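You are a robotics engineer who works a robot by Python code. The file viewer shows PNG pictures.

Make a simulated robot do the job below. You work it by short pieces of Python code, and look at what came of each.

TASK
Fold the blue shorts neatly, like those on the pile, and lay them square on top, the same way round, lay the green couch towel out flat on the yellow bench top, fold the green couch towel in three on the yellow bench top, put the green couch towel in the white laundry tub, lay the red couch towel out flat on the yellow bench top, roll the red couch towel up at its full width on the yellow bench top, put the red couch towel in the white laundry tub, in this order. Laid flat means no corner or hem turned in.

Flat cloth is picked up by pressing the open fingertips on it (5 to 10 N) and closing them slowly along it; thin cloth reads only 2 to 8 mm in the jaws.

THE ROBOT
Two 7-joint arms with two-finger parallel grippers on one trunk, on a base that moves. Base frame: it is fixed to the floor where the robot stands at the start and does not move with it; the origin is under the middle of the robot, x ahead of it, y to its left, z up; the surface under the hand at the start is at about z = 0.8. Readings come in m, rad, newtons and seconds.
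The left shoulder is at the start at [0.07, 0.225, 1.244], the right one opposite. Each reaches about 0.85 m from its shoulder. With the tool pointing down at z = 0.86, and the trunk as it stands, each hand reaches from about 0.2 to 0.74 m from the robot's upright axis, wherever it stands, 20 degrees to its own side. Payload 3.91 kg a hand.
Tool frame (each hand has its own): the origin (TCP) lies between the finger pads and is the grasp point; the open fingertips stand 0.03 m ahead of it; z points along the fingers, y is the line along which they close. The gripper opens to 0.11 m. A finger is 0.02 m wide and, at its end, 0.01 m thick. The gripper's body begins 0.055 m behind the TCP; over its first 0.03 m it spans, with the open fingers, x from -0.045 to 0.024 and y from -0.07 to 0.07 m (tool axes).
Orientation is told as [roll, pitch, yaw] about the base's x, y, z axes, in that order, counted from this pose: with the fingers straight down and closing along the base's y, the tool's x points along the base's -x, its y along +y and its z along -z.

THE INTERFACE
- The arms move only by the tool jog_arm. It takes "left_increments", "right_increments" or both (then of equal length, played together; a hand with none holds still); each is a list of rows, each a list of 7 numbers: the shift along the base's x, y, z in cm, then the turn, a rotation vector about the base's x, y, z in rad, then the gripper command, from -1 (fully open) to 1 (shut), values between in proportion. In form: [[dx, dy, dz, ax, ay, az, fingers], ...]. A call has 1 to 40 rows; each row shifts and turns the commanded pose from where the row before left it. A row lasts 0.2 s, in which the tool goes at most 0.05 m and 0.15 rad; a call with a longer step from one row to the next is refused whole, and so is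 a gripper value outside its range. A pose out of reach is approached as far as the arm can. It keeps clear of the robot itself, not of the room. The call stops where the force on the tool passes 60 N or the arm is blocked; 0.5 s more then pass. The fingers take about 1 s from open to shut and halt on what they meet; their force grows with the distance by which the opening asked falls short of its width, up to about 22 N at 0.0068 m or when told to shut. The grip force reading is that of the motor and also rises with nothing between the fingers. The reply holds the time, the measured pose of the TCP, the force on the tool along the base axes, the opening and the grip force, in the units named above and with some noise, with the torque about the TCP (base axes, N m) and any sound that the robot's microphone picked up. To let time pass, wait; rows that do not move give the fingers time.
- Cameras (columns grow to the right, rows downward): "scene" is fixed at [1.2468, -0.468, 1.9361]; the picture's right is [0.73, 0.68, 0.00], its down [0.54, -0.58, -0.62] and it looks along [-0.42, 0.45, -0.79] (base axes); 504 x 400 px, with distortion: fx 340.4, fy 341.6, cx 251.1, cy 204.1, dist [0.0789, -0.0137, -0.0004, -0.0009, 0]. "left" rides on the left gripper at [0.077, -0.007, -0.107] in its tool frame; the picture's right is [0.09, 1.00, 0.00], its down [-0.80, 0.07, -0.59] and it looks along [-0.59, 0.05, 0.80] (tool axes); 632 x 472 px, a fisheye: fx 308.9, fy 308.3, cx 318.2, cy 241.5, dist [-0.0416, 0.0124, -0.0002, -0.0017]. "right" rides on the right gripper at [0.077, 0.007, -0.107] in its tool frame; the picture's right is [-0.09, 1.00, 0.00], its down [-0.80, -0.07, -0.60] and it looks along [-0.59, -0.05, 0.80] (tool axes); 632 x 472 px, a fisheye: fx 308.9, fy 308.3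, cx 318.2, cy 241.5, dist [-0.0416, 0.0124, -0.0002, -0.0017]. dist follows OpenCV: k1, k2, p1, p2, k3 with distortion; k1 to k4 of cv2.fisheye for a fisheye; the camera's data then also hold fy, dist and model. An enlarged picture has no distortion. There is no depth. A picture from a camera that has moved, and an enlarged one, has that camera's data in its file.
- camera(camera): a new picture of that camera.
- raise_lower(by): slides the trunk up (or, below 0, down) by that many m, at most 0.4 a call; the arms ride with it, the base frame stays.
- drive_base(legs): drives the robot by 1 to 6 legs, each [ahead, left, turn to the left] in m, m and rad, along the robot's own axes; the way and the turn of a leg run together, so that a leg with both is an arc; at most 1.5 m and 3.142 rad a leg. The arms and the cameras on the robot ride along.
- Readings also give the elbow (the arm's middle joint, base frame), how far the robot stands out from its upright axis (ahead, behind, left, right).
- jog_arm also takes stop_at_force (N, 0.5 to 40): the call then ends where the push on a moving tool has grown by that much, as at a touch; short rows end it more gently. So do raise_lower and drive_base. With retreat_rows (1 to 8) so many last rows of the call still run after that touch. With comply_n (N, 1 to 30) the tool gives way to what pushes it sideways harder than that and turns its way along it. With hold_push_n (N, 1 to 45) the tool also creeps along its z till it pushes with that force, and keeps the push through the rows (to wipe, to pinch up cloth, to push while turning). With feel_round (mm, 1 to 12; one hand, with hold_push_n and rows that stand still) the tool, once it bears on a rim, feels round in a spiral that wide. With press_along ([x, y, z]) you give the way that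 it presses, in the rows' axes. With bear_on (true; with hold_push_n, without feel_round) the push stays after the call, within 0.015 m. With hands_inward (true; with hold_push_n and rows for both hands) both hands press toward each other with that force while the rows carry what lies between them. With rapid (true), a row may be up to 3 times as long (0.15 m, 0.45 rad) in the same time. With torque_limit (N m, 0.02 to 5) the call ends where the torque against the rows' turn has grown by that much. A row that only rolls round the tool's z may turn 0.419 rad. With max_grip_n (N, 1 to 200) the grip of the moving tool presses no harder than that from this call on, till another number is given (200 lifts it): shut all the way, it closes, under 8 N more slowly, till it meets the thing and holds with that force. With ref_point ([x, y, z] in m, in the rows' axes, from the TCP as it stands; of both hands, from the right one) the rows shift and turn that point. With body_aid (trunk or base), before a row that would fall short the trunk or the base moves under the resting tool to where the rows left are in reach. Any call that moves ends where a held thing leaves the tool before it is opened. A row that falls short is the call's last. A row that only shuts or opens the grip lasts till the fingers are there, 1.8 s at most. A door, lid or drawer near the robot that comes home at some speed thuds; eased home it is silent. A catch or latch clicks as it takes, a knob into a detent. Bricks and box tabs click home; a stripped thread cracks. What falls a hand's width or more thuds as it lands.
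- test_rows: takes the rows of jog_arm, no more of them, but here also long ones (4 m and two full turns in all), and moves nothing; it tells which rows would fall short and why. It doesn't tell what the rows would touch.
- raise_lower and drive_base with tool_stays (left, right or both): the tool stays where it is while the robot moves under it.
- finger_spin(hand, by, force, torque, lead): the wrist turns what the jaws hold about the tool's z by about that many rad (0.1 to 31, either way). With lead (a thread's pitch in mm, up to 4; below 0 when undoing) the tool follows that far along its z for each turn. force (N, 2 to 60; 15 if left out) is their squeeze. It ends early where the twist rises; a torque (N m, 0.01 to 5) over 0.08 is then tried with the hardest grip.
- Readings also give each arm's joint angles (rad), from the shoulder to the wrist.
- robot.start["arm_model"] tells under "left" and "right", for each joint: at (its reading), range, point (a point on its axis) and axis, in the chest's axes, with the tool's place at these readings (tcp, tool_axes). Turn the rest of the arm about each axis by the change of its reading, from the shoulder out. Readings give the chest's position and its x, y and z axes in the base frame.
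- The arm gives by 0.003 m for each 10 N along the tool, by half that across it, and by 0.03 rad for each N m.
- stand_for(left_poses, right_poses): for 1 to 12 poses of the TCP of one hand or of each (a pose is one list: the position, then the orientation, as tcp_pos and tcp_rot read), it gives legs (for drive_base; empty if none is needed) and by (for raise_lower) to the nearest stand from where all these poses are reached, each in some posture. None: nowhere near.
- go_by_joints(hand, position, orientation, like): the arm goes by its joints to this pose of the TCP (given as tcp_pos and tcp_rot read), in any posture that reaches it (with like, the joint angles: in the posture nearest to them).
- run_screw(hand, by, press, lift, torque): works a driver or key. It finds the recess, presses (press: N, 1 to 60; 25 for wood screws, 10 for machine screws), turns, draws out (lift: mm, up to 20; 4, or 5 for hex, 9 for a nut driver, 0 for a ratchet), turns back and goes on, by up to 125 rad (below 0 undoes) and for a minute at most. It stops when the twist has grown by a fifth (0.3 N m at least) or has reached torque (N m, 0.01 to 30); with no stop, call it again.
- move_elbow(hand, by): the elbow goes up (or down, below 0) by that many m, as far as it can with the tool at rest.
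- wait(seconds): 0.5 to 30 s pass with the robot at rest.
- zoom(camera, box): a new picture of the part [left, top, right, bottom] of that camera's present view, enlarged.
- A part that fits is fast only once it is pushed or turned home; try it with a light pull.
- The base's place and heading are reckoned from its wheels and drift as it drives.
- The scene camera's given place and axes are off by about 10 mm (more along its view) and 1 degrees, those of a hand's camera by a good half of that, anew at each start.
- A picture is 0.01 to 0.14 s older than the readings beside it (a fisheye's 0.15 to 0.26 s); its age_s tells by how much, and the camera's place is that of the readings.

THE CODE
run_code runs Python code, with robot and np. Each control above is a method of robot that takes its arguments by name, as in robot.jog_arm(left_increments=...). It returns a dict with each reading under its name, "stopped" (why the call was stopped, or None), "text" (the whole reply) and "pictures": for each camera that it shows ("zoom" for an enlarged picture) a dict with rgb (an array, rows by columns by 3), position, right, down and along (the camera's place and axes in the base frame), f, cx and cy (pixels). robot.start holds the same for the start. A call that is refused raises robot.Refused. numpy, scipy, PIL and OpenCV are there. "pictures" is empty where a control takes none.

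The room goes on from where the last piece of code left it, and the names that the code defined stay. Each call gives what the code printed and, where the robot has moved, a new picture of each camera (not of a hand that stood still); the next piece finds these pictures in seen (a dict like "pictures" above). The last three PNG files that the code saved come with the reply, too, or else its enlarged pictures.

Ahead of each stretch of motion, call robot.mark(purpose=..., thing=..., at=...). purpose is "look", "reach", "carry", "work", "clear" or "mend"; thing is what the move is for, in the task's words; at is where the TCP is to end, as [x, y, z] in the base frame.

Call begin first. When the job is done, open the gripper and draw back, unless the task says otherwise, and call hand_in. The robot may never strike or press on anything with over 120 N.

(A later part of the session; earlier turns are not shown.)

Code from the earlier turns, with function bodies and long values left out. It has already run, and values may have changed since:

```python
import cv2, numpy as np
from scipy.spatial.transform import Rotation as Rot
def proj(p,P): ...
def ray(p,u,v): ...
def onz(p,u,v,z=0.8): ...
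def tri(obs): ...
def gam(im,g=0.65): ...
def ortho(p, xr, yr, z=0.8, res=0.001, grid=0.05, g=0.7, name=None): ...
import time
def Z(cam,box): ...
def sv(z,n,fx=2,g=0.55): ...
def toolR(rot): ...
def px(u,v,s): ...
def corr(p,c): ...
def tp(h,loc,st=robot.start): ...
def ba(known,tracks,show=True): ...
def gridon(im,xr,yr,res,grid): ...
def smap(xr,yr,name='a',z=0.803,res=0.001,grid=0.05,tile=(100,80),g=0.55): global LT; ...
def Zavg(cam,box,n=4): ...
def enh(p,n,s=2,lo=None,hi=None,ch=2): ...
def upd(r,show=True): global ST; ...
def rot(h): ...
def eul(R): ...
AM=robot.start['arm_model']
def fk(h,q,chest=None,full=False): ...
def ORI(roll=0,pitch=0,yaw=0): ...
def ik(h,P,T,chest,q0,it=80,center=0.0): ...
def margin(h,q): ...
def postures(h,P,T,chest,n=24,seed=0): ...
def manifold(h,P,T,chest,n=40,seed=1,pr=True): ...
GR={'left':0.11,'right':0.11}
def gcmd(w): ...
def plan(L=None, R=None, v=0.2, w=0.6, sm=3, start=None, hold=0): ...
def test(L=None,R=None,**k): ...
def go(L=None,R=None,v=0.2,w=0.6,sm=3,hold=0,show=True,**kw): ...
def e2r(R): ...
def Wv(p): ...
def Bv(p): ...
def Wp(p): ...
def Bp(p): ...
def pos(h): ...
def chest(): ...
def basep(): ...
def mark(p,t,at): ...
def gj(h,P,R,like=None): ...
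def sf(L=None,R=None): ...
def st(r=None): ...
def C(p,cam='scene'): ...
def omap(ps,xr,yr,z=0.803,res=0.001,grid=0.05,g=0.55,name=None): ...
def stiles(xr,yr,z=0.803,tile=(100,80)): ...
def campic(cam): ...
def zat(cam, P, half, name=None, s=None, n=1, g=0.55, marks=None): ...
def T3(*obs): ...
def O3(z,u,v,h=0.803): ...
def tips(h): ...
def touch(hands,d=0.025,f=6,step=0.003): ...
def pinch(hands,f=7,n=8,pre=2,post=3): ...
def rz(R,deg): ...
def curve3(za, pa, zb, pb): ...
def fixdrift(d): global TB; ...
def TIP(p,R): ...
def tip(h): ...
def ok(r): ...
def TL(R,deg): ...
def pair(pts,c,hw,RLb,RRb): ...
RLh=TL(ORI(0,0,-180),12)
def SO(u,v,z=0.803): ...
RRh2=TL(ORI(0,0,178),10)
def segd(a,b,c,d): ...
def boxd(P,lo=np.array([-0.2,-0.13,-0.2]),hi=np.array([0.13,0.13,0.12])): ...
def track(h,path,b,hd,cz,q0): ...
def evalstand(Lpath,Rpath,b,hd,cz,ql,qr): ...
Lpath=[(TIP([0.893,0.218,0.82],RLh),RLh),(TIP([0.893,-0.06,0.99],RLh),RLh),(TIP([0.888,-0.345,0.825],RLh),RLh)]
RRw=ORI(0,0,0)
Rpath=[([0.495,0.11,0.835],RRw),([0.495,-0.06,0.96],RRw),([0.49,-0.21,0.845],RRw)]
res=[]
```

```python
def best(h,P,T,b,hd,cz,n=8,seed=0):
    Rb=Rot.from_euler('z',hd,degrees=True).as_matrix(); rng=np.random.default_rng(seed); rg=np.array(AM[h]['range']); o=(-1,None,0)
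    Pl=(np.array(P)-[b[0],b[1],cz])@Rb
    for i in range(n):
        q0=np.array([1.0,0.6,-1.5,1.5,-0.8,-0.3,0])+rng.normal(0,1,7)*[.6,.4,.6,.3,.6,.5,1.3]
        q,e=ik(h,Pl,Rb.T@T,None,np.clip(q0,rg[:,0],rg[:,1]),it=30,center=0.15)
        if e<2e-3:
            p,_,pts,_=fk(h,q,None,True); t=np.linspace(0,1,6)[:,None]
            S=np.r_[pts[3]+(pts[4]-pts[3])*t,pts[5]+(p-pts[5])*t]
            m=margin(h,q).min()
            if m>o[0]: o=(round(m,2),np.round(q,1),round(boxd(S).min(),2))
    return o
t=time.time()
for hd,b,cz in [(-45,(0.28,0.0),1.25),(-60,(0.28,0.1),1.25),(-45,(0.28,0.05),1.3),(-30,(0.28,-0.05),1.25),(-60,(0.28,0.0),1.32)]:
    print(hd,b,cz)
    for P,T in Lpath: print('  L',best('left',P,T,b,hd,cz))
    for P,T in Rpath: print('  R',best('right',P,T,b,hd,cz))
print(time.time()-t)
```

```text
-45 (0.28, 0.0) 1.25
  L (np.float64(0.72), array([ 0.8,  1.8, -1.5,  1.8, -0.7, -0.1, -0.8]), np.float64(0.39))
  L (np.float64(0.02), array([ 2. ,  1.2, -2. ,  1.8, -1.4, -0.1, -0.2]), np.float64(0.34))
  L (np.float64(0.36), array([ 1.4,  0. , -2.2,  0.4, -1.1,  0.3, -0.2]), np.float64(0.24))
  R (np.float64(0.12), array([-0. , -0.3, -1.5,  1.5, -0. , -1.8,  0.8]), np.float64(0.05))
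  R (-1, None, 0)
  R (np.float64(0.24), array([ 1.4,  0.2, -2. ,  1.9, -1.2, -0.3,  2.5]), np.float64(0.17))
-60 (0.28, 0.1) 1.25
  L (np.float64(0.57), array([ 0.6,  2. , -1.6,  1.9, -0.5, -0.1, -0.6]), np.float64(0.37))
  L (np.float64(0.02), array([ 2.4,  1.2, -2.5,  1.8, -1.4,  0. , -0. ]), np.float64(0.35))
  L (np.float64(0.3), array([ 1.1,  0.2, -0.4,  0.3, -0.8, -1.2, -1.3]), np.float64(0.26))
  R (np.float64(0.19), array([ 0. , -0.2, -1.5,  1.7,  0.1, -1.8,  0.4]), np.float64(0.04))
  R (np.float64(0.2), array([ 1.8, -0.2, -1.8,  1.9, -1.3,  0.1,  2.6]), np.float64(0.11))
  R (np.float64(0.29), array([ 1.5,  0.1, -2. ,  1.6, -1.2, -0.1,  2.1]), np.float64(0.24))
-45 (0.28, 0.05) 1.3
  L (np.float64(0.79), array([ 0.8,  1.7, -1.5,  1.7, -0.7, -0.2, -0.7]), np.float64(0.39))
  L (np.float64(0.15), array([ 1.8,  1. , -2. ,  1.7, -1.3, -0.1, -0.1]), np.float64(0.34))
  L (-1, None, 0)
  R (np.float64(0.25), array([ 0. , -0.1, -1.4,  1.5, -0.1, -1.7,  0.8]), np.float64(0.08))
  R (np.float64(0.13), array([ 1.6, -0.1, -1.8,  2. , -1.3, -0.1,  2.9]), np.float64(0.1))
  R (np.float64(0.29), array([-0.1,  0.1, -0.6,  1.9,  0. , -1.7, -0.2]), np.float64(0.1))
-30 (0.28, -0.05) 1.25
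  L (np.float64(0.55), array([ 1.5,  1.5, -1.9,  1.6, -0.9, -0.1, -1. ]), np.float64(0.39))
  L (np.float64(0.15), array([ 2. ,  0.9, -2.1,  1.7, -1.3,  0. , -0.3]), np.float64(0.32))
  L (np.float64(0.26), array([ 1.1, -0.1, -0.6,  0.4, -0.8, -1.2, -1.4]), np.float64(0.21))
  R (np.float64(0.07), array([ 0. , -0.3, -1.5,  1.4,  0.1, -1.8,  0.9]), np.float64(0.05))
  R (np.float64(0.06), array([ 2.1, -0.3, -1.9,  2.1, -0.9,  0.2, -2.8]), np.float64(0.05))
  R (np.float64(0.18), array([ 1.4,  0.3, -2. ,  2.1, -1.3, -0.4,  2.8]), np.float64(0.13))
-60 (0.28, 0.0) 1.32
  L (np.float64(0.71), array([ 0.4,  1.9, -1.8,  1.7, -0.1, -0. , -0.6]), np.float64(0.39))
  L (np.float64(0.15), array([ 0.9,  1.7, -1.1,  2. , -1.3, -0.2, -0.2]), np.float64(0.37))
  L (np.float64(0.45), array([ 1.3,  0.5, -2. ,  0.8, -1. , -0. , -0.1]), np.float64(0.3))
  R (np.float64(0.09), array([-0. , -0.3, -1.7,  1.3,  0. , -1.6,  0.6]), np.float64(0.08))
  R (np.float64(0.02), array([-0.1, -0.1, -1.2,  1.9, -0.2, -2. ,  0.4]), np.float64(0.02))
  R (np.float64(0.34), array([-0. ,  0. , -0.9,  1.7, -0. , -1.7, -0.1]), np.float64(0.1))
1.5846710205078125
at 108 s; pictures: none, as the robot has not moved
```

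```python
L1=[(TIP([0.893,0.218,0.82],RLh),RLh),(TIP([0.893,0.11,0.97],RLh),RLh)]; L2=[(TIP([0.893,-0.12,0.97],RLh),RLh),(TIP([0.888,-0.345,0.825],RLh),RLh)]
for yaw in (0,180):
  RRw=ORI(0,0,yaw)
  R1=[([0.495,0.11,0.835],RRw),([0.495,0.06,0.93],RRw)]; R2=[([0.495,-0.17,0.93],RRw),([0.49,-0.21,0.845],RRw)]
  for hd,b,cz in [(-45,(0.21,0.24),1.27),(-40,(0.21,0.24),1.27)]:
    print(yaw,hd,b,cz); b2=(b[0],b[1]-0.23)
    for P,T in L1: print('  L',best('left',P,T,b,hd,cz))
    for P,T in L2: print('  L',best('left',P,T,b2,hd,cz))
    for P,T in R1: print('  R',best('right',P,T,b,hd,cz))
    for P,T in R2: print('  R',best('right',P,T,b2,hd,cz))
sf(L=L1,R=R1); sf(L=L2,R=R2);
```

```text
0 -45 (0.21, 0.24) 1.27
  L (np.float64(0.48), array([ 1.4,  1.1, -1.9,  1.4, -1. , -0.2, -0.5]), np.float64(0.36))
  L (np.float64(0.18), array([ 1.8,  0.9, -2. ,  1.4, -1.3,  0. , -0.3]), np.float64(0.34))
  L (np.float64(0.18), array([ 1.8,  0.9, -2. ,  1.4, -1.3,  0. , -0.3]), np.float64(0.34))
  L (-1, None, 0)
  R (np.float64(0.24), array([ 0.1, -0.1, -1. ,  1.7,  0.1, -1.8,  0.1]), np.float64(0.09))
  R (np.float64(0.23), array([ 1.7, -0.1, -1.9,  1.8, -1.2,  0. ,  2.6]), np.float64(0.2))
  R (np.float64(0.23), array([ 1.7, -0.1, -1.9,  1.8, -1.2,  0. ,  2.6]), np.float64(0.2))
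  R (np.float64(0.25), array([ 1.4,  0.1, -1.9,  1.6, -1.2, -0.2,  2.3]), np.float64(0.23))
0 -40 (0.21, 0.24) 1.27
  L (np.float64(0.48), array([ 1.4,  1. , -1.9,  1.3, -1. , -0.1, -0.5]), np.float64(0.35))
  L (np.float64(0.21), array([ 1.8,  0.7, -2.1,  1.3, -1.3,  0.1, -0.3]), np.float64(0.32))
  L (np.float64(0.21), array([ 1.8,  0.7, -2.1,  1.3, -1.3,  0.1, -0.3]), np.float64(0.32))
  L (-1, None, 0)
  R (np.float64(0.23), array([ 0. , -0. , -1. ,  1.7,  0.1, -1.8,  0.1]), np.float64(0.09))
  R (np.float64(0.23), array([ 1.7,  0. , -1.9,  1.8, -1.2,  0. ,  2.6]), np.float64(0.2))
  R (np.float64(0.23), array([ 1.7,  0. , -1.9,  1.8, -1.2,  0. ,  2.6]), np.float64(0.2))
  R (np.float64(0.25), array([ 1.4,  0.2, -1.9,  1.7, -1.2, -0.2,  2.4]), np.float64(0.23))
180 -45 (0.21, 0.24) 1.27
  L (np.float64(0.48), array([ 1.4,  1.1, -1.9,  1.4, -1. , -0.2, -0.5]), np.float64(0.36))
  L (np.float64(0.18), array([ 1.8,  0.9, -2. ,  1.4, -1.3,  0. , -0.3]), np.float64(0.34))
  L (np.float64(0.18), array([ 1.8,  0.9, -2. ,  1.4, -1.3,  0. , -0.3]), np.float64(0.34))
  L (-1, None, 0)
  R (np.float64(0.22), array([ 1.3, -0.2, -1.9,  1.5, -1.2, -0.2, -0.6]), np.float64(0.17))
  R (np.float64(0.3), array([ 1.8, -0.1, -2. ,  1.8, -1.1,  0.1, -0.5]), np.float64(0.19))
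  R (np.float64(0.3), array([ 1.8, -0.1, -2. ,  1.8, -1.1,  0.1, -0.5]), np.float64(0.19))
  R (np.float64(0.39), array([ 1.5, -0. , -2.1,  1.6, -1.1, -0.1, -0.7]), np.float64(0.23))
180 -40 (0.21, 0.24) 1.27
  L (np.float64(0.48), array([ 1.4,  1. , -1.9,  1.3, -1. , -0.1, -0.5]), np.float64(0.35))
  L (np.float64(0.21), array([ 1.8,  0.7, -2.1,  1.3, -1.3,  0.1, -0.3]), np.float64(0.32))
  L (np.float64(0.21), array([ 1.8,  0.7, -2.1,  1.3, -1.3,  0.1, -0.3]), np.float64(0.32))
  L (-1, None, 0)
  R (np.float64(0.26), array([ 1.4, -0.1, -2. ,  1.6, -1.1, -0.1, -0.5]), np.float64(0.18))
  R (np.float64(0.39), array([ 1.8, -0. , -2. ,  1.9, -1.1,  0.1, -0.4]), np.float64(0.2))
  R (np.float64(0.39), array([ 1.8, -0. , -2. ,  1.9, -1.1,  0.1, -0.4]), np.float64(0.2))
  R (np.float64(0.41), array([ 1.5,  0.1, -2.1,  1.7, -1.1, -0.1, -0.7]), np.float64(0.23))
legs: [[0.075, 0.075, 0.0]] | by: 0.0
legs: [[0.15, -0.15, 0.0], [0.0, 0.0, -0.262]] | by: 0.1
at 108 s; pictures: scene
```

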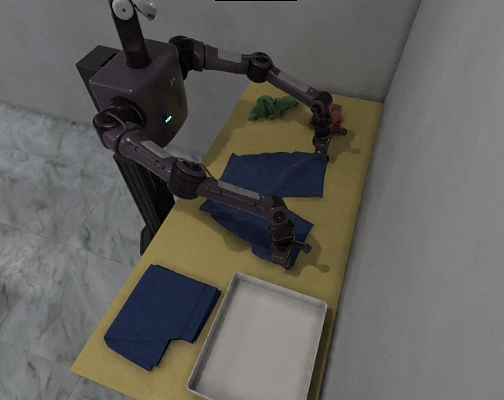

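```python
def drive_to(u,v,hd,**k):
    b,h0=basep(); th=np.radians(hd)-h0; D=np.array([u,v])-b
    D=np.array([[np.cos(h0),np.sin(h0)],[-np.sin(h0),np.cos(h0)]])@D
    V=np.eye(2) if abs(th)<1e-4 else np.array([[np.sin(th),-(1-np.cos(th))],[1-np.cos(th),np.sin(th)]])/th
    d=np.linalg.solve(V,D); return upd(robot.drive_base(legs=[[float(d[0]),float(d[1]),float(th)]],**k))
mark('clear','blue shorts',[0.50,-0.04,0.95])
p=pos('right')
Rp=[(None,None,0.03),(p+[-0.01,0.0,0.07],),([0.72,-0.25,0.96],ORI(0,0,195),0.046),([0.50,-0.045,0.95],ORI(0,0,216))]
r=test(R=Rp,v=[0.1,0.1,0.22,0.22])
if ok(r):
    go(R=Rp,v=[0.1,0.1,0.22,0.22])
    smap((0.36,1.0),(-0.44,0.30),'a',res=0.0007,tile=(110,87),g=0.45);
```

```text
19 rows: every row is in reach
t 112.9 stopped None base [ 0.2168 -0.0943] -0.3 chest z 1.2527
  l [0.887  0.2176 0.8449] [   0.1   11.9 -179.8] w 0.0047 gf 3.2 F [ 0.4  0.1 -1. ] q [ 1.33  0.47 -1.64  0.65 -1.09 -0.03 -1.38] el [0.55 0.25 1.19]
  r [ 0.499  -0.0449  0.9499] [   0.     0.2 -144.1] w 0.0465 gf 0.0 F [1.3 0.9 0.4] q [ 1.78  0.01 -1.85  2.05 -1.23  0.05 -0.18] el [ 0.58 -0.3   1.31]
  > right joints allow a turn about the tool's z of: [3.142, -2.967]
  miss {'right': [-1.0, 0.1, -0.1]}
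at 113 s; pictures: scene, right, a.png
```

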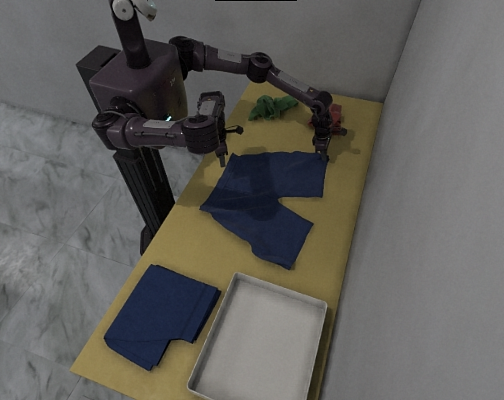

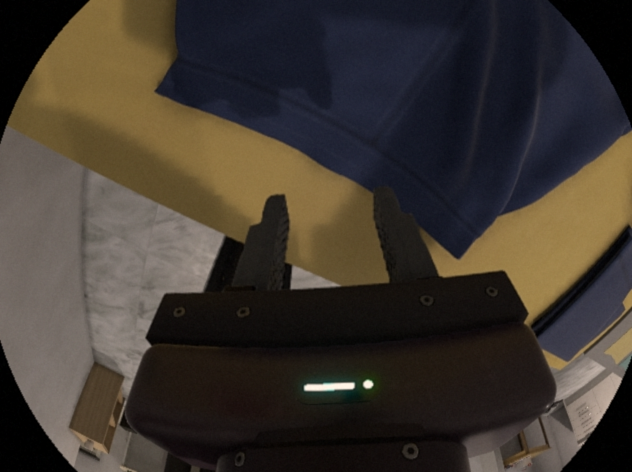

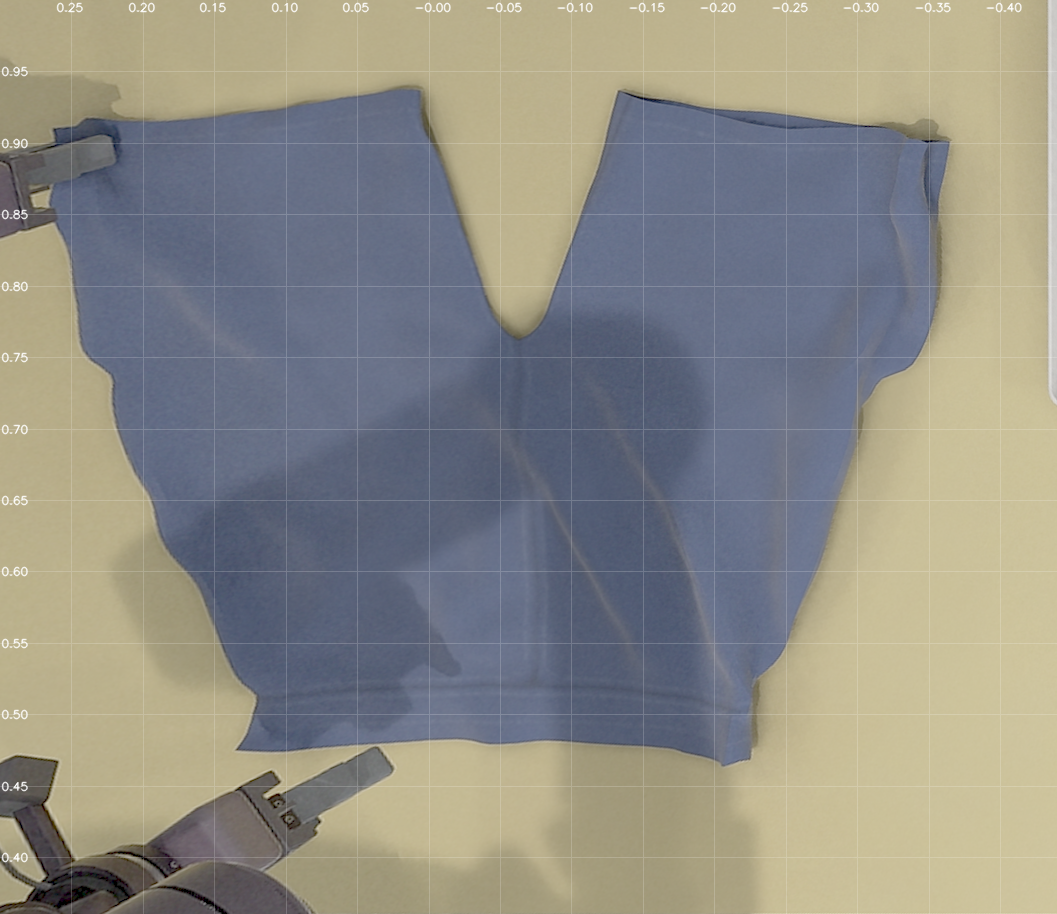

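```python
z1=zat('scene',[0.58,-0.24,0.81],0.15,None,n=3); enh(z1,'a',2)
z2=zat('scene',[0.80,-0.32,0.81],0.14,None,n=3); enh(z2,'b',2)
z3=zat('right',[0.52,-0.2,0.81],0.11,None,n=2); enh(z3,'c',1.5)
```

```text
at 113 s; pictures: a.png, b.png, c.png
```

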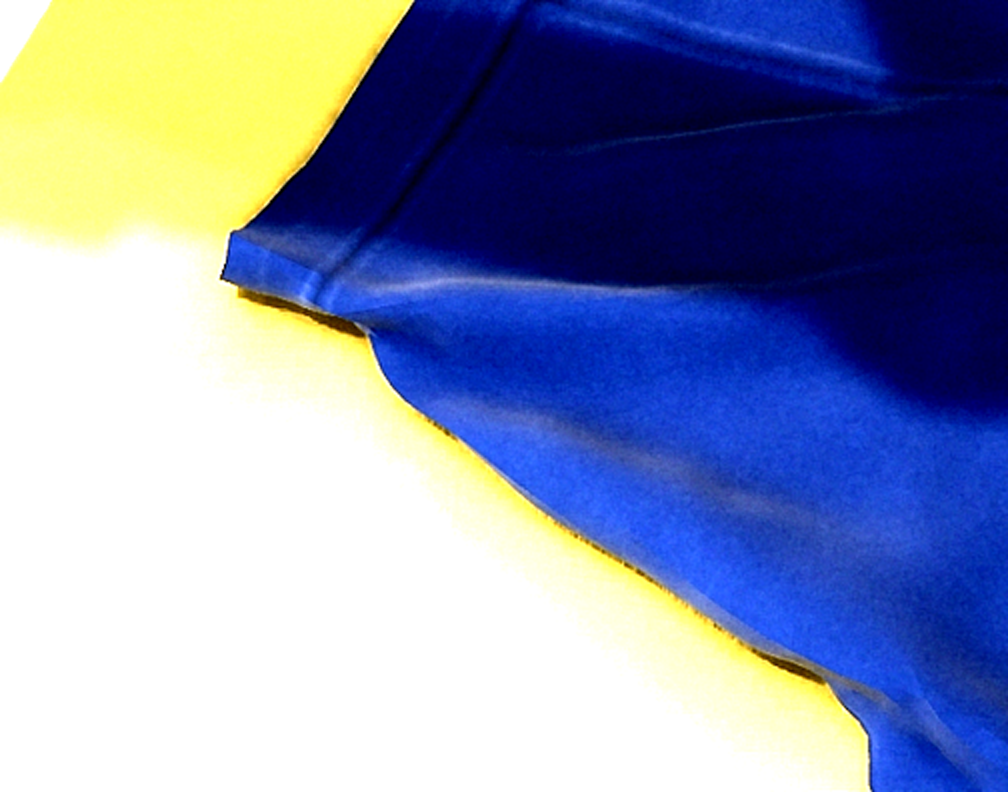

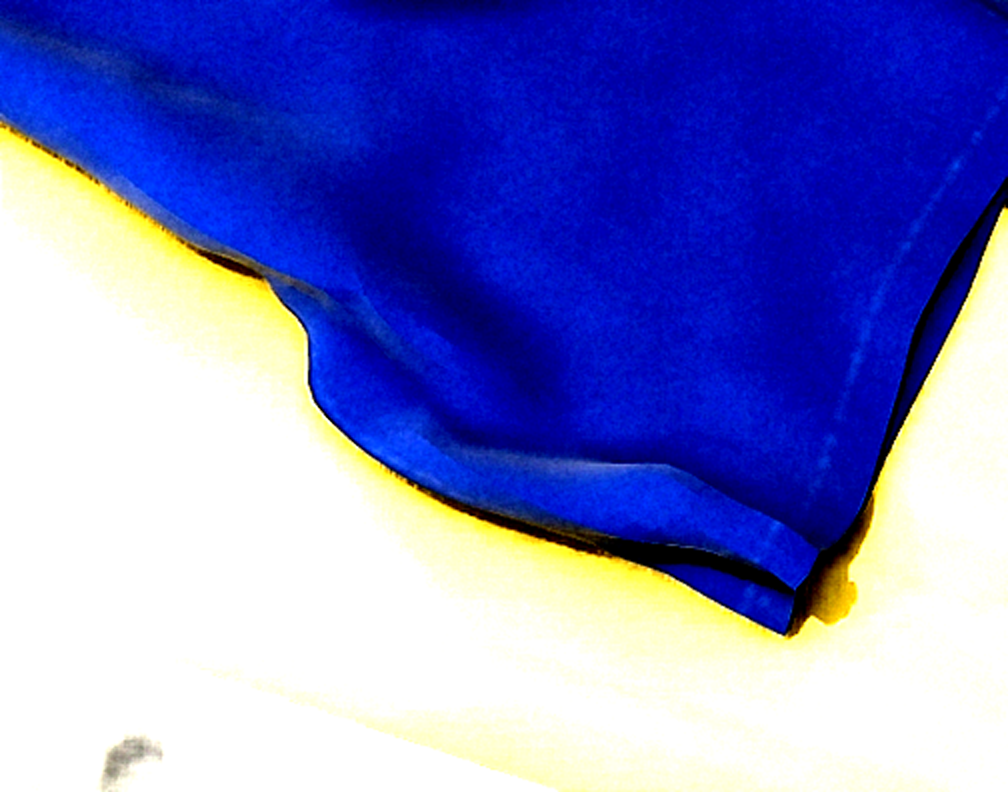

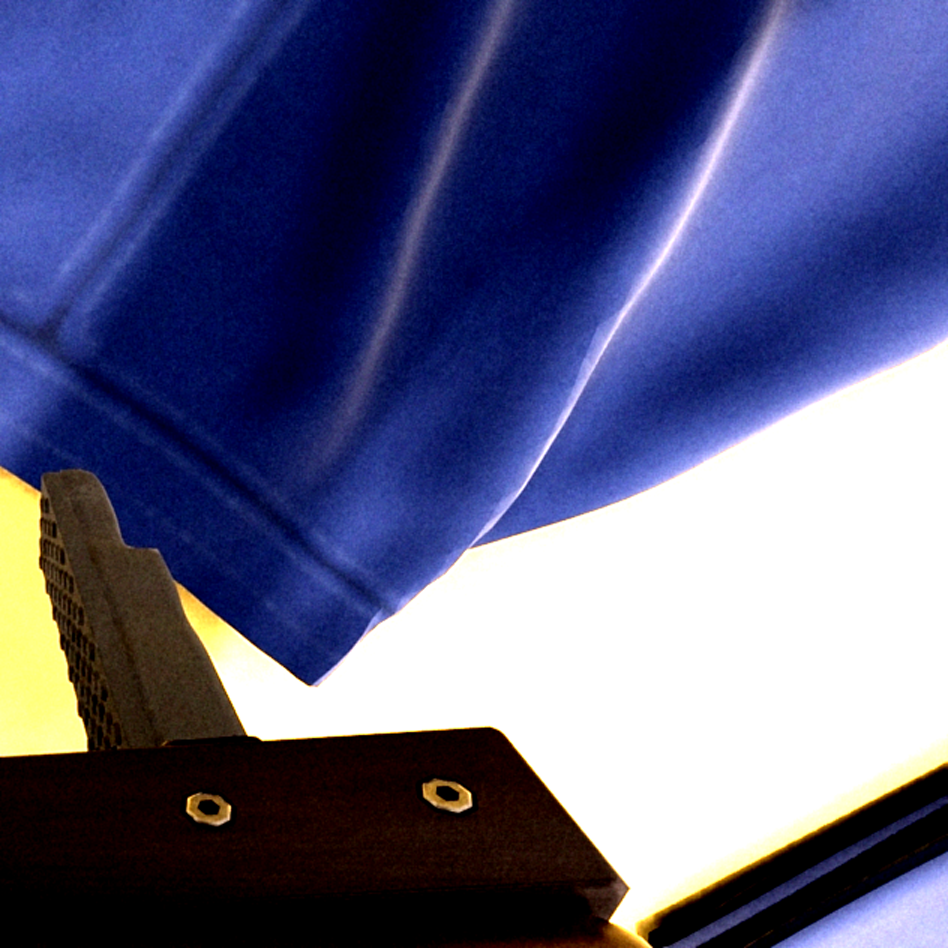

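```python
Rw=ORI(0,0,250); s0=np.array([0.635,-0.252,0.840])
Rp=[(s0+[-0.02,0.03,0.04],Rw,0.085),(s0,)]
r=test(R=Rp+[(s0+[-0.014,-0.028,-0.006],)])
if ok(r):
    mark('work','blue shorts',s0+[-0.014,-0.028,-0.006]); go(R=Rp,v=[0.2,0.08],show=False)
    d=Wv([-0.013,-0.027,0])*100/6; g=gcmd(GR['right'])
    upd(robot.jog_arm(right_increments=[[0,0,0,0,0,0,g]]*3+[[d[0],d[1],0,0,0,0,g]]*6,hold_push_n=4),show=True)
    mark('reach','blue shorts',[0.50,-0.045,0.95])
    go(R=[(pos('right')+[-0.005,0,0.06],),([0.50,-0.045,0.95],ORI(0,0,216),0.046)],v=0.2)
    smap((0.36,1.0),(-0.44,0.30),'a',res=0.0007,tile=(110,87),g=0.45);
```

```text
10 rows: every row is in reach
t 117.6 stopped None base [ 0.2168 -0.0943] -0.3 chest z 1.2533
  l [0.8867 0.2175 0.8452] [   0.1   11.9 -179.8] w 0.0047 gf 2.4 F [-0.1  0.4 -1.6] q [ 1.33  0.48 -1.64  0.65 -1.08 -0.03 -1.38] el [0.55 0.25 1.19]
  r [ 0.6218 -0.2786  0.8337] [  -0.1    0.2 -109.7] w 0.0837 gf 0.0 F [1.2 2.2 2.7] q [ 1.63  0.71 -2.19  1.9  -1.   -0.14 -1.66] el [ 0.53 -0.5   1.25]
  > right joints allow a turn about the tool's z of: [4.887, -1.396]
t 120.6 stopped None base [ 0.2168 -0.0943] -0.3 chest z 1.2526
  l [0.8869 0.218  0.845 ] [   0.2   11.9 -179.8] w 0.0047 gf 2.6 F [ 0.5 -0.5 -1.1] q [ 1.33  0.48 -1.64  0.66 -1.09 -0.03 -1.38] el [0.55 0.25 1.19]
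  r [ 0.4997 -0.0454  0.9493] [  -0.1   -0.4 -143.9] w 0.045 gf 0.2 F [ 1.  -0.9  0.9] q [ 1.8   0.   -1.87  2.04 -1.21  0.08 -0.18] el [ 0.58 -0.3   1.31]
  > right joints allow a turn about the tool's z of: [3.142, -2.967]
  miss {'right': [-0.3, -0.4, -0.7]}
at 121 s; pictures: scene, a.png
```

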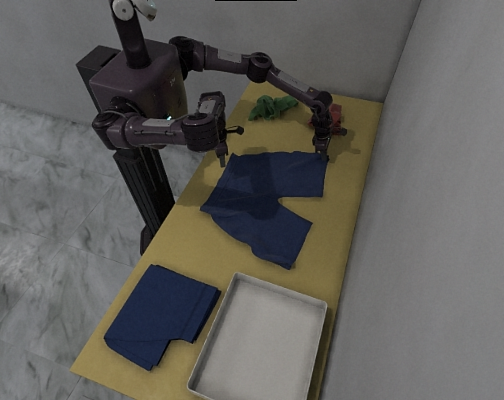

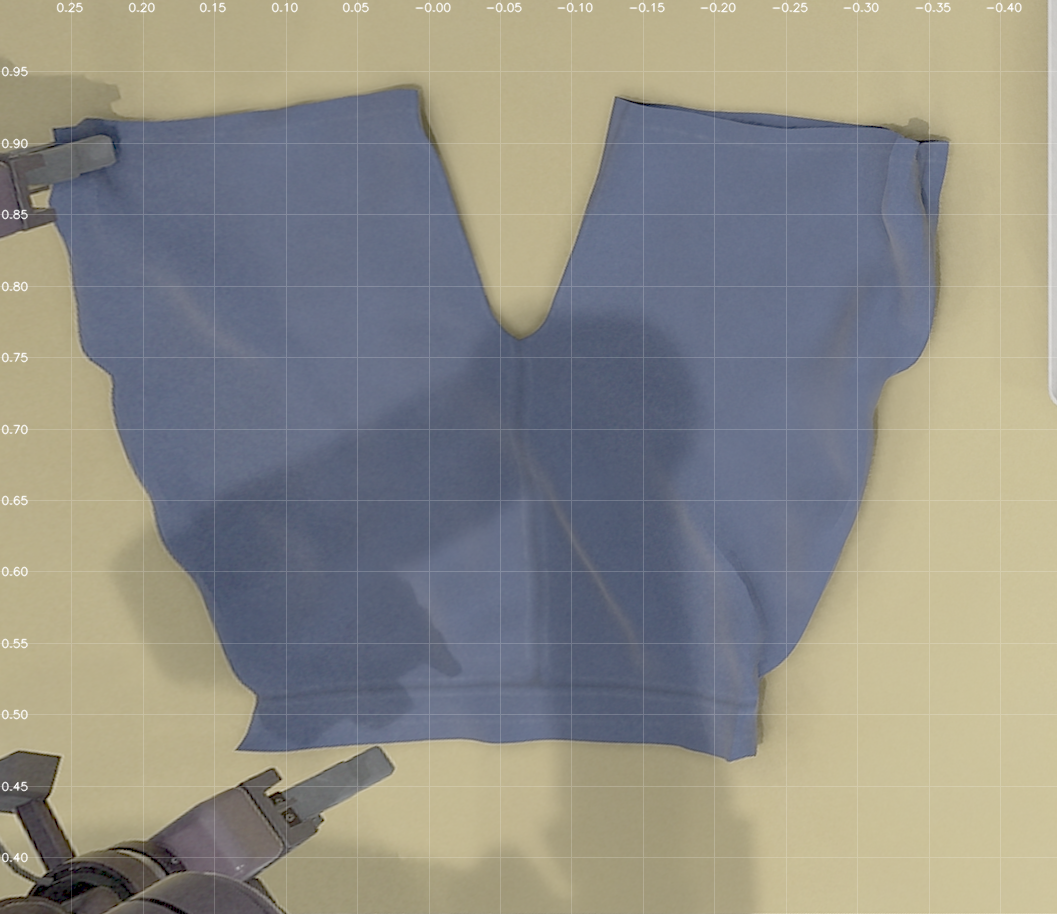

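```python
mark('reach','blue shorts',[0.50,0.10,0.835])
drive_to(0.25,0.21,-38,tool_stays='left')
z1=zat('scene',tip('right'),0.12,'a',g=0.45,marks=tips('right'))
z2=zat('scene',tip('left'),0.10,'b',g=0.45,marks=tips('left'))
z3=zat('right',[0.49,0.11,0.81],0.08,'c',g=0.42)
```

```text
t 127.7 stopped None base [0.255  0.2168] -38.7 chest z 1.2526
  l [0.8894 0.2112 0.8454] [  0.1  11.8 179.2] w 0.0044 gf 1.9 F [-0.1 -0.1 -1. ] q [ 1.14  1.11 -1.47  1.54 -1.17 -0.36 -0.55] el [0.72 0.46 1.19]
  r [0.5028 0.0761 0.9493] [  0.   -0.4 177.5] w 0.045 gf 0.1 F [0.8 0.  1. ] q [ 1.8   0.01 -1.87  2.04 -1.21  0.08 -0.19] el [ 0.41 -0.18  1.31]
at 128 s; pictures: scene, right, left, a.png, b.png, c.png
```

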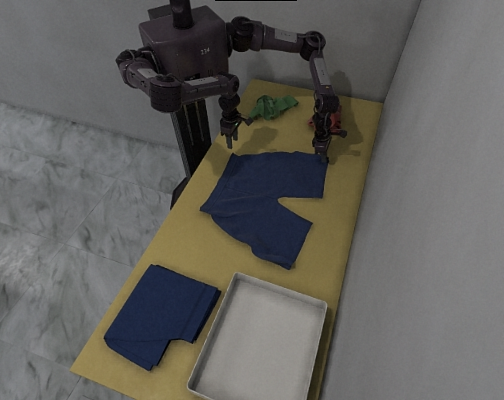

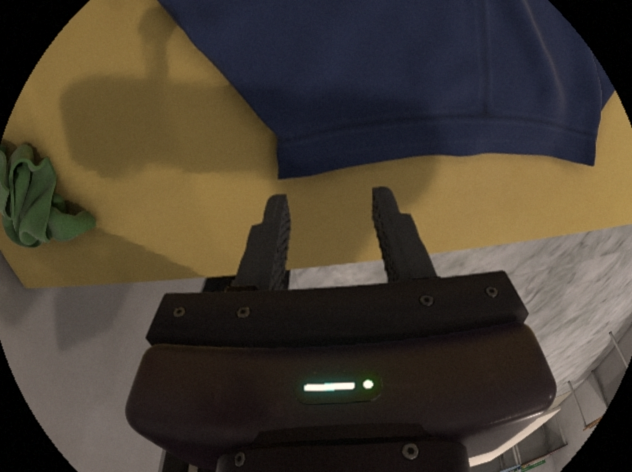

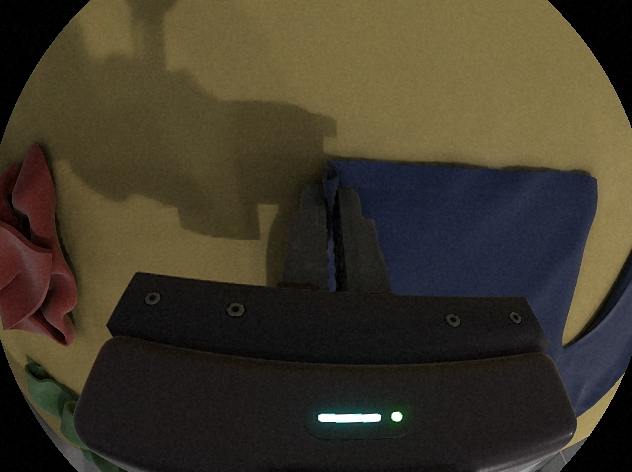

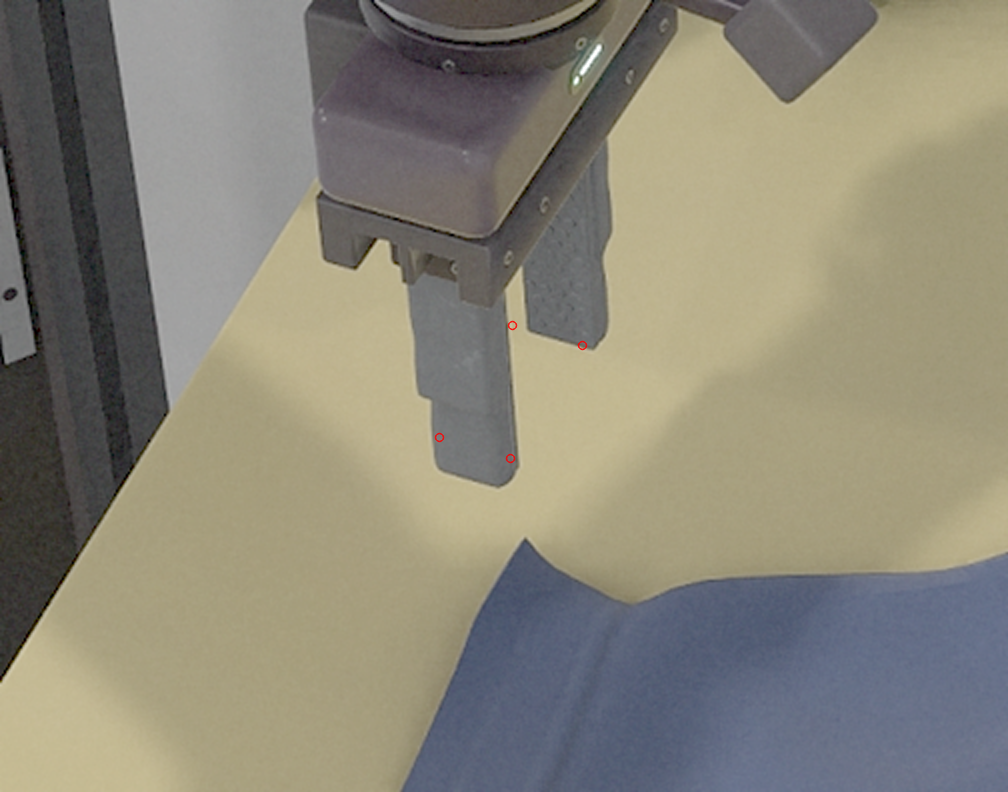

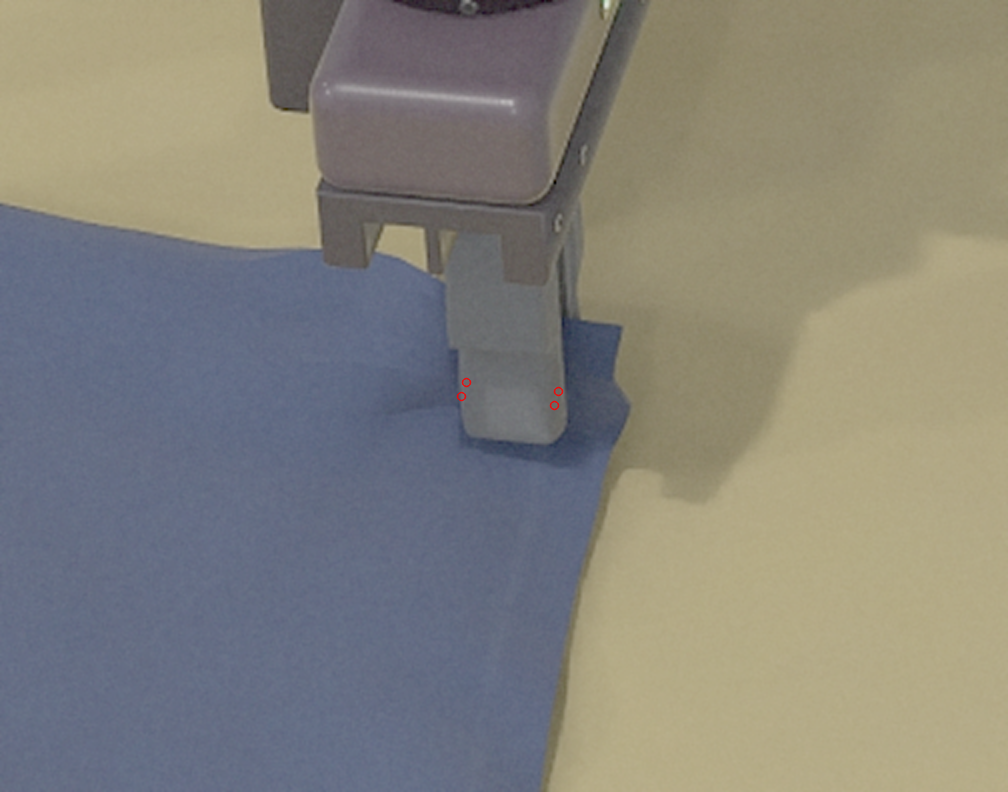

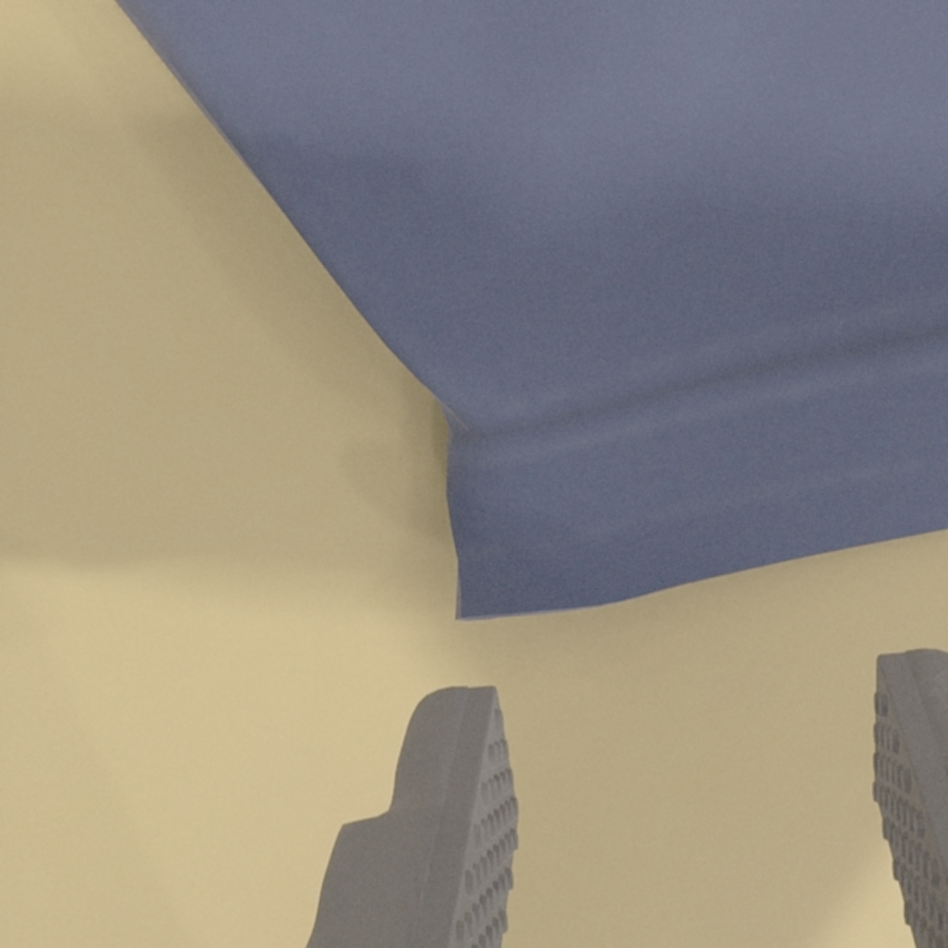

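```python
K1=T3((z1,525,539),(z3,457,619)); K2=T3((z1,632,604),(z3,452,428))
RRw=ORI(0,0,180)
ve=(K1[1]+K2[1])/2
g=np.array([K1[0]+0.02,ve-0.013,0.8375]); print(g)
r=test(R=[(g+[0,0.003,0.04],RRw,0.046),(g,)])
if ok(r):
    go(R=[(g+[0,0.003,0.04],RRw,0.046),(g,)],v=[0.12,0.06],show=False)
    pinch(['right'],pre=3)
    z3=zat('right',tip('right'),0.07,'c',g=0.42)
```

```text
[0.4805 0.1212 0.8185] miss mm [1.7 1.7]
[0.514  0.1159 0.8089] miss mm [1.6 1.6]
[0.5005 0.1055 0.8375]
5 rows: every row is in reach
t 134.8 stopped None base [0.2549 0.2167] -38.7 chest z 1.2526
  l [0.8895 0.2112 0.8452] [  0.1  11.8 179.2] w 0.0044 gf 2.7 F [ 0.1 -0.1 -1.1] q [ 1.14  1.11 -1.47  1.54 -1.17 -0.36 -0.55] el [0.72 0.46 1.19]
  r [0.5005 0.105  0.8337] [  0.    0.  179.8] w 0.0091 gf 21.6 F [ 0.1 -0.2  4.4] q [ 1.57 -0.17 -2.1   1.83 -1.06 -0.14 -0.28] el [ 0.44 -0.14  1.24]
  > left_mean force: [-0.04, -0.21, -1.05]
  > right_mean force: [0.95, -0.38, 6.19]
  > right joints allow a turn about the tool's z of: [3.491, -1.571]
at 135 s; pictures: scene, right, c.png
```

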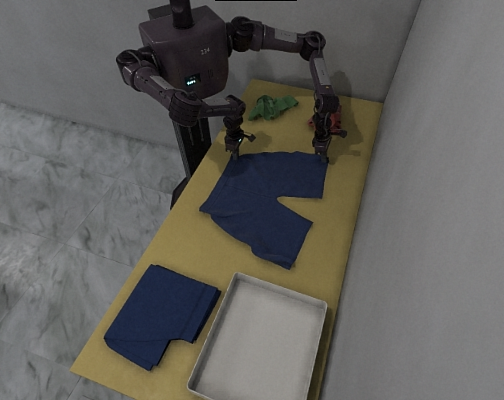

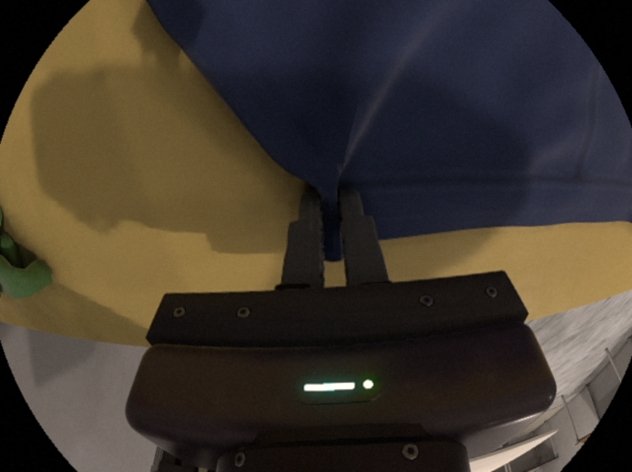

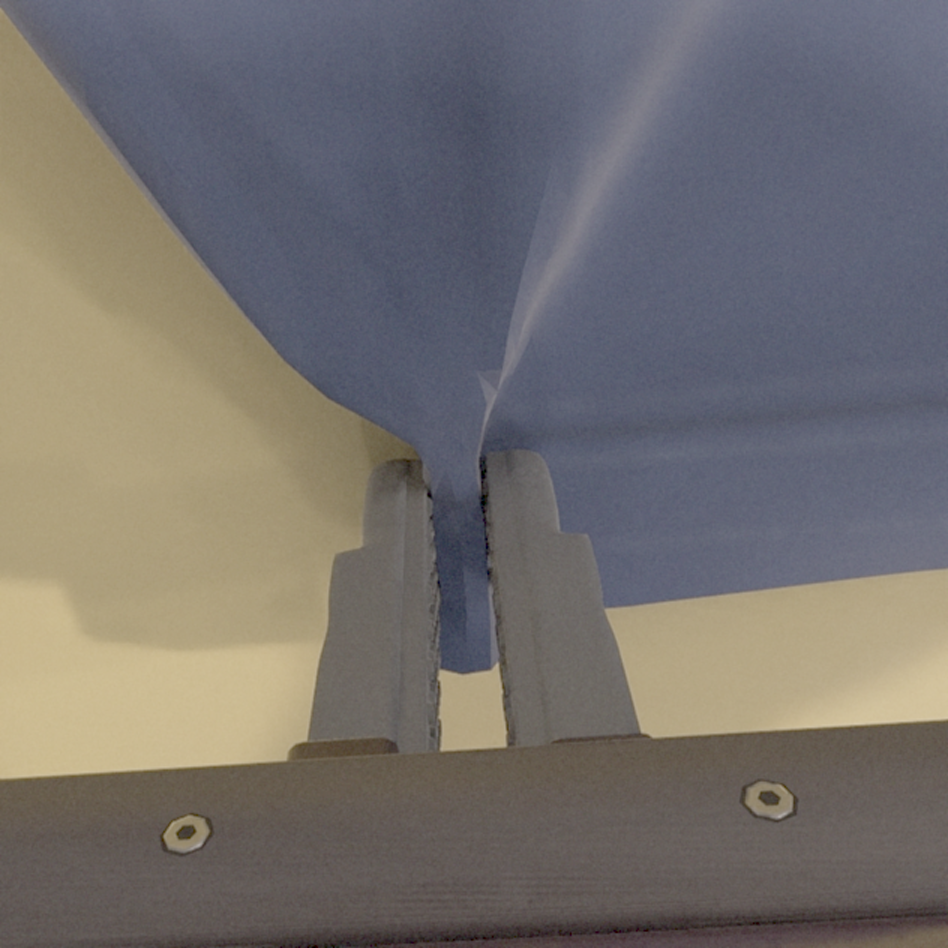

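```python
RLf=TL(ORI(0,0,-180),18)
Lp=[(TIP([0.89,0.185,0.90],RLh),RLh),(TIP([0.89,0.11,0.99],RLf),RLf),(TIP([0.885,0.02,1.035],RLf),),(TIP([0.885,-0.04,1.04],RLf),)]
Rp=[(TIP([0.50,0.085,0.85],RRw),),(TIP([0.50,0.045,0.895],RRw),),(TIP([0.50,-0.005,0.925],RRw),),(TIP([0.50,-0.045,0.93],RRw),)]
r=test(L=Lp,R=Rp,v=0.13)
if ok(r):
    mark('work','blue shorts',TIP([0.885,-0.334,0.825],RLh)); go(L=Lp,R=Rp,v=0.13)
    z1=zat('scene',[0.7,-0.06,0.88],0.36,'a',g=0.45)
```

```text
17 rows: every row is in reach
t 139.2 stopped None base [0.2549 0.2167] -38.7 chest z 1.2525
  l [ 0.8769 -0.0416  1.0692] [  0.   18.3 179.9] w 0.0044 gf 2.8 F [-0.5  0.9 -1.9] q [ 2.    0.3  -2.13  1.17 -1.31  0.22 -0.06] el [0.7  0.23 1.36]
  r [ 0.4998 -0.0455  0.9579] [ -0.2   0.  179.8] w 0.0088 gf 21.2 F [0.9 1.6 1. ] q [ 1.89  0.36 -1.99  2.1  -1.16  0.1  -0.54] el [ 0.33 -0.25  1.34]
  > left joints allow a turn about the tool's z of: [3.142, -3.142]
  > right joints allow a turn about the tool's z of: [3.491, -2.618]
  miss {'left': [1.2, -1.6, 0.7], 'right': [-0.2, -0.5, -2.1]}
at 139 s; pictures: scene, right, left, a.png
```

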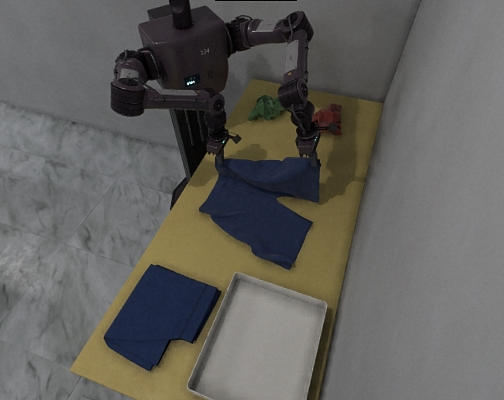

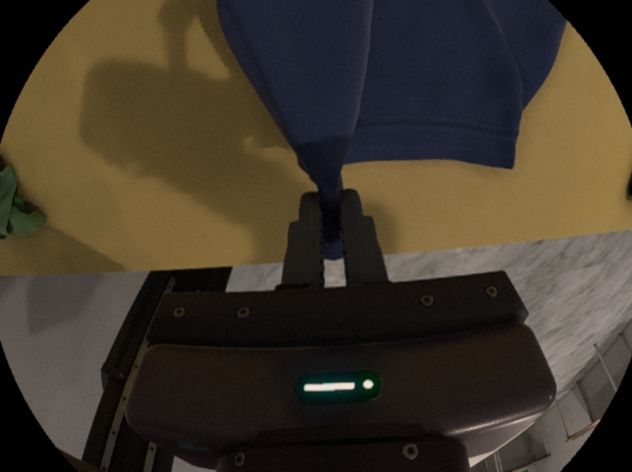

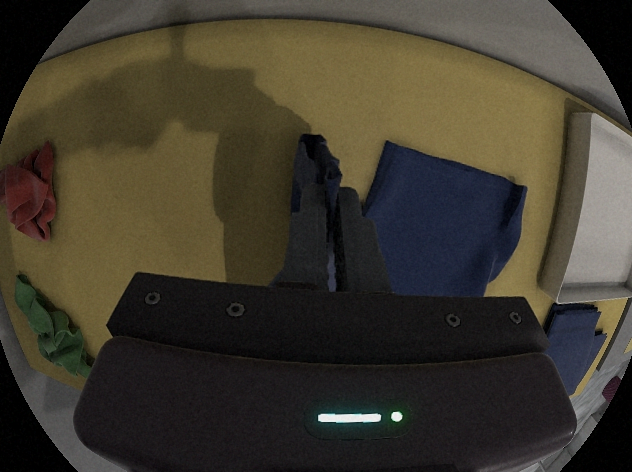

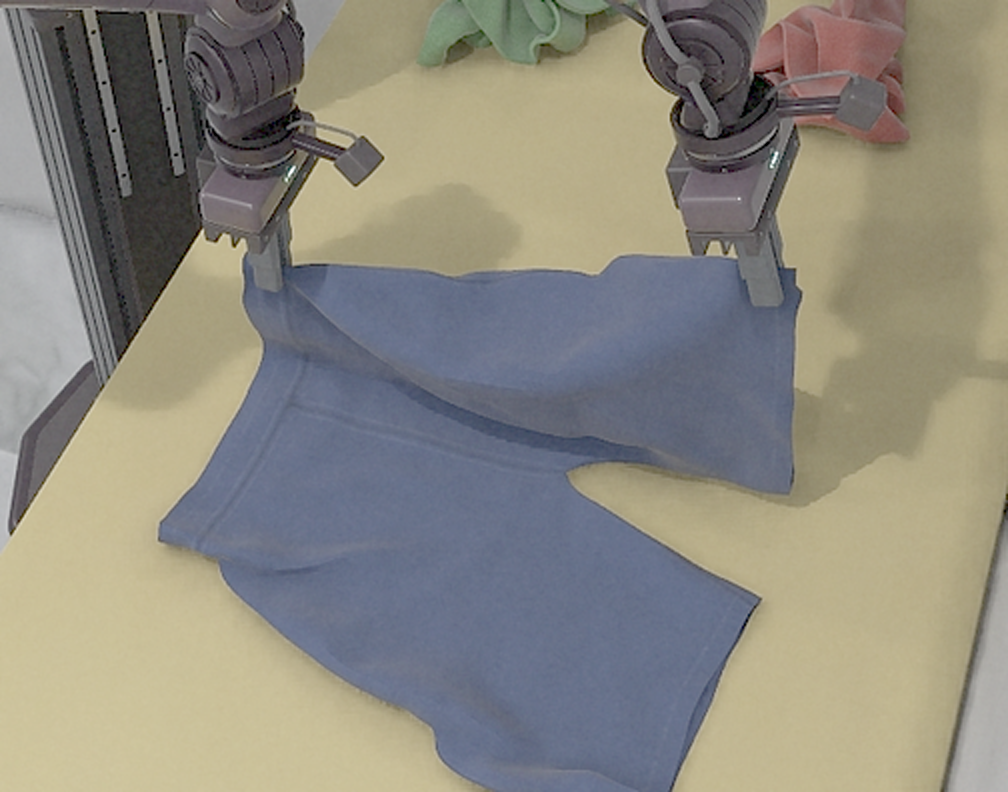

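```python
drive_to(0.27,-0.07,-38.7,tool_stays='both')
RLe=TL(ORI(0,0,-180),14)
Lp=[(TIP([0.89,-0.12,1.025],RLf),RLf),(TIP([0.892,-0.21,0.975],RLf),),(TIP([0.892,-0.29,0.90],RLe),RLe),(TIP([0.888,-0.33,0.85],RLe),)]
Rp=[(TIP([0.497,-0.09,0.922],RRw),),(TIP([0.495,-0.14,0.897],RRw),),(TIP([0.495,-0.18,0.862],RRw),),(TIP([0.495,-0.197,0.842],RRw),)]
r=test(L=Lp,R=Rp,v=0.13)
z1=zat('scene',tip('right'),0.12,'a',g=0.45,marks=tips('right'))
z2=zat('scene',tip('left'),0.10,'b',g=0.45,marks=tips('left'))
```

```text
t 144.8 stopped None base [0.2651 0.0132] -38.7 chest z 1.2533
  l [ 0.8753 -0.0452  1.0687] [  0.   18.3 180. ] w 0.0044 gf 2.6 F [ 0.  -0.7 -1.3] q [ 2.23  0.94 -2.2   1.83 -1.38  0.02 -0.09] el [0.72 0.23 1.36]
  r [ 0.4986 -0.0509  0.9584] [ -0.1   0.  179.9] w 0.0088 gf 21.1 F [1.8 0.5 2.1] q [ 1.81 -0.21 -1.79  2.01 -1.23  0.09 -0.04] el [ 0.45 -0.32  1.32]
  > cut short: leg 1
16 rows: left hand would fall short: row 15, 16 (row 15: joint 3 at its end (1 is at the shoulder); short by 0.005 m and 0.0 rad; another posture of the arm reaches the last pose; with body_aid the robot looks for a place from which the rows are in reach)
at 145 s; pictures: scene, right, left, a.png, b.png
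```

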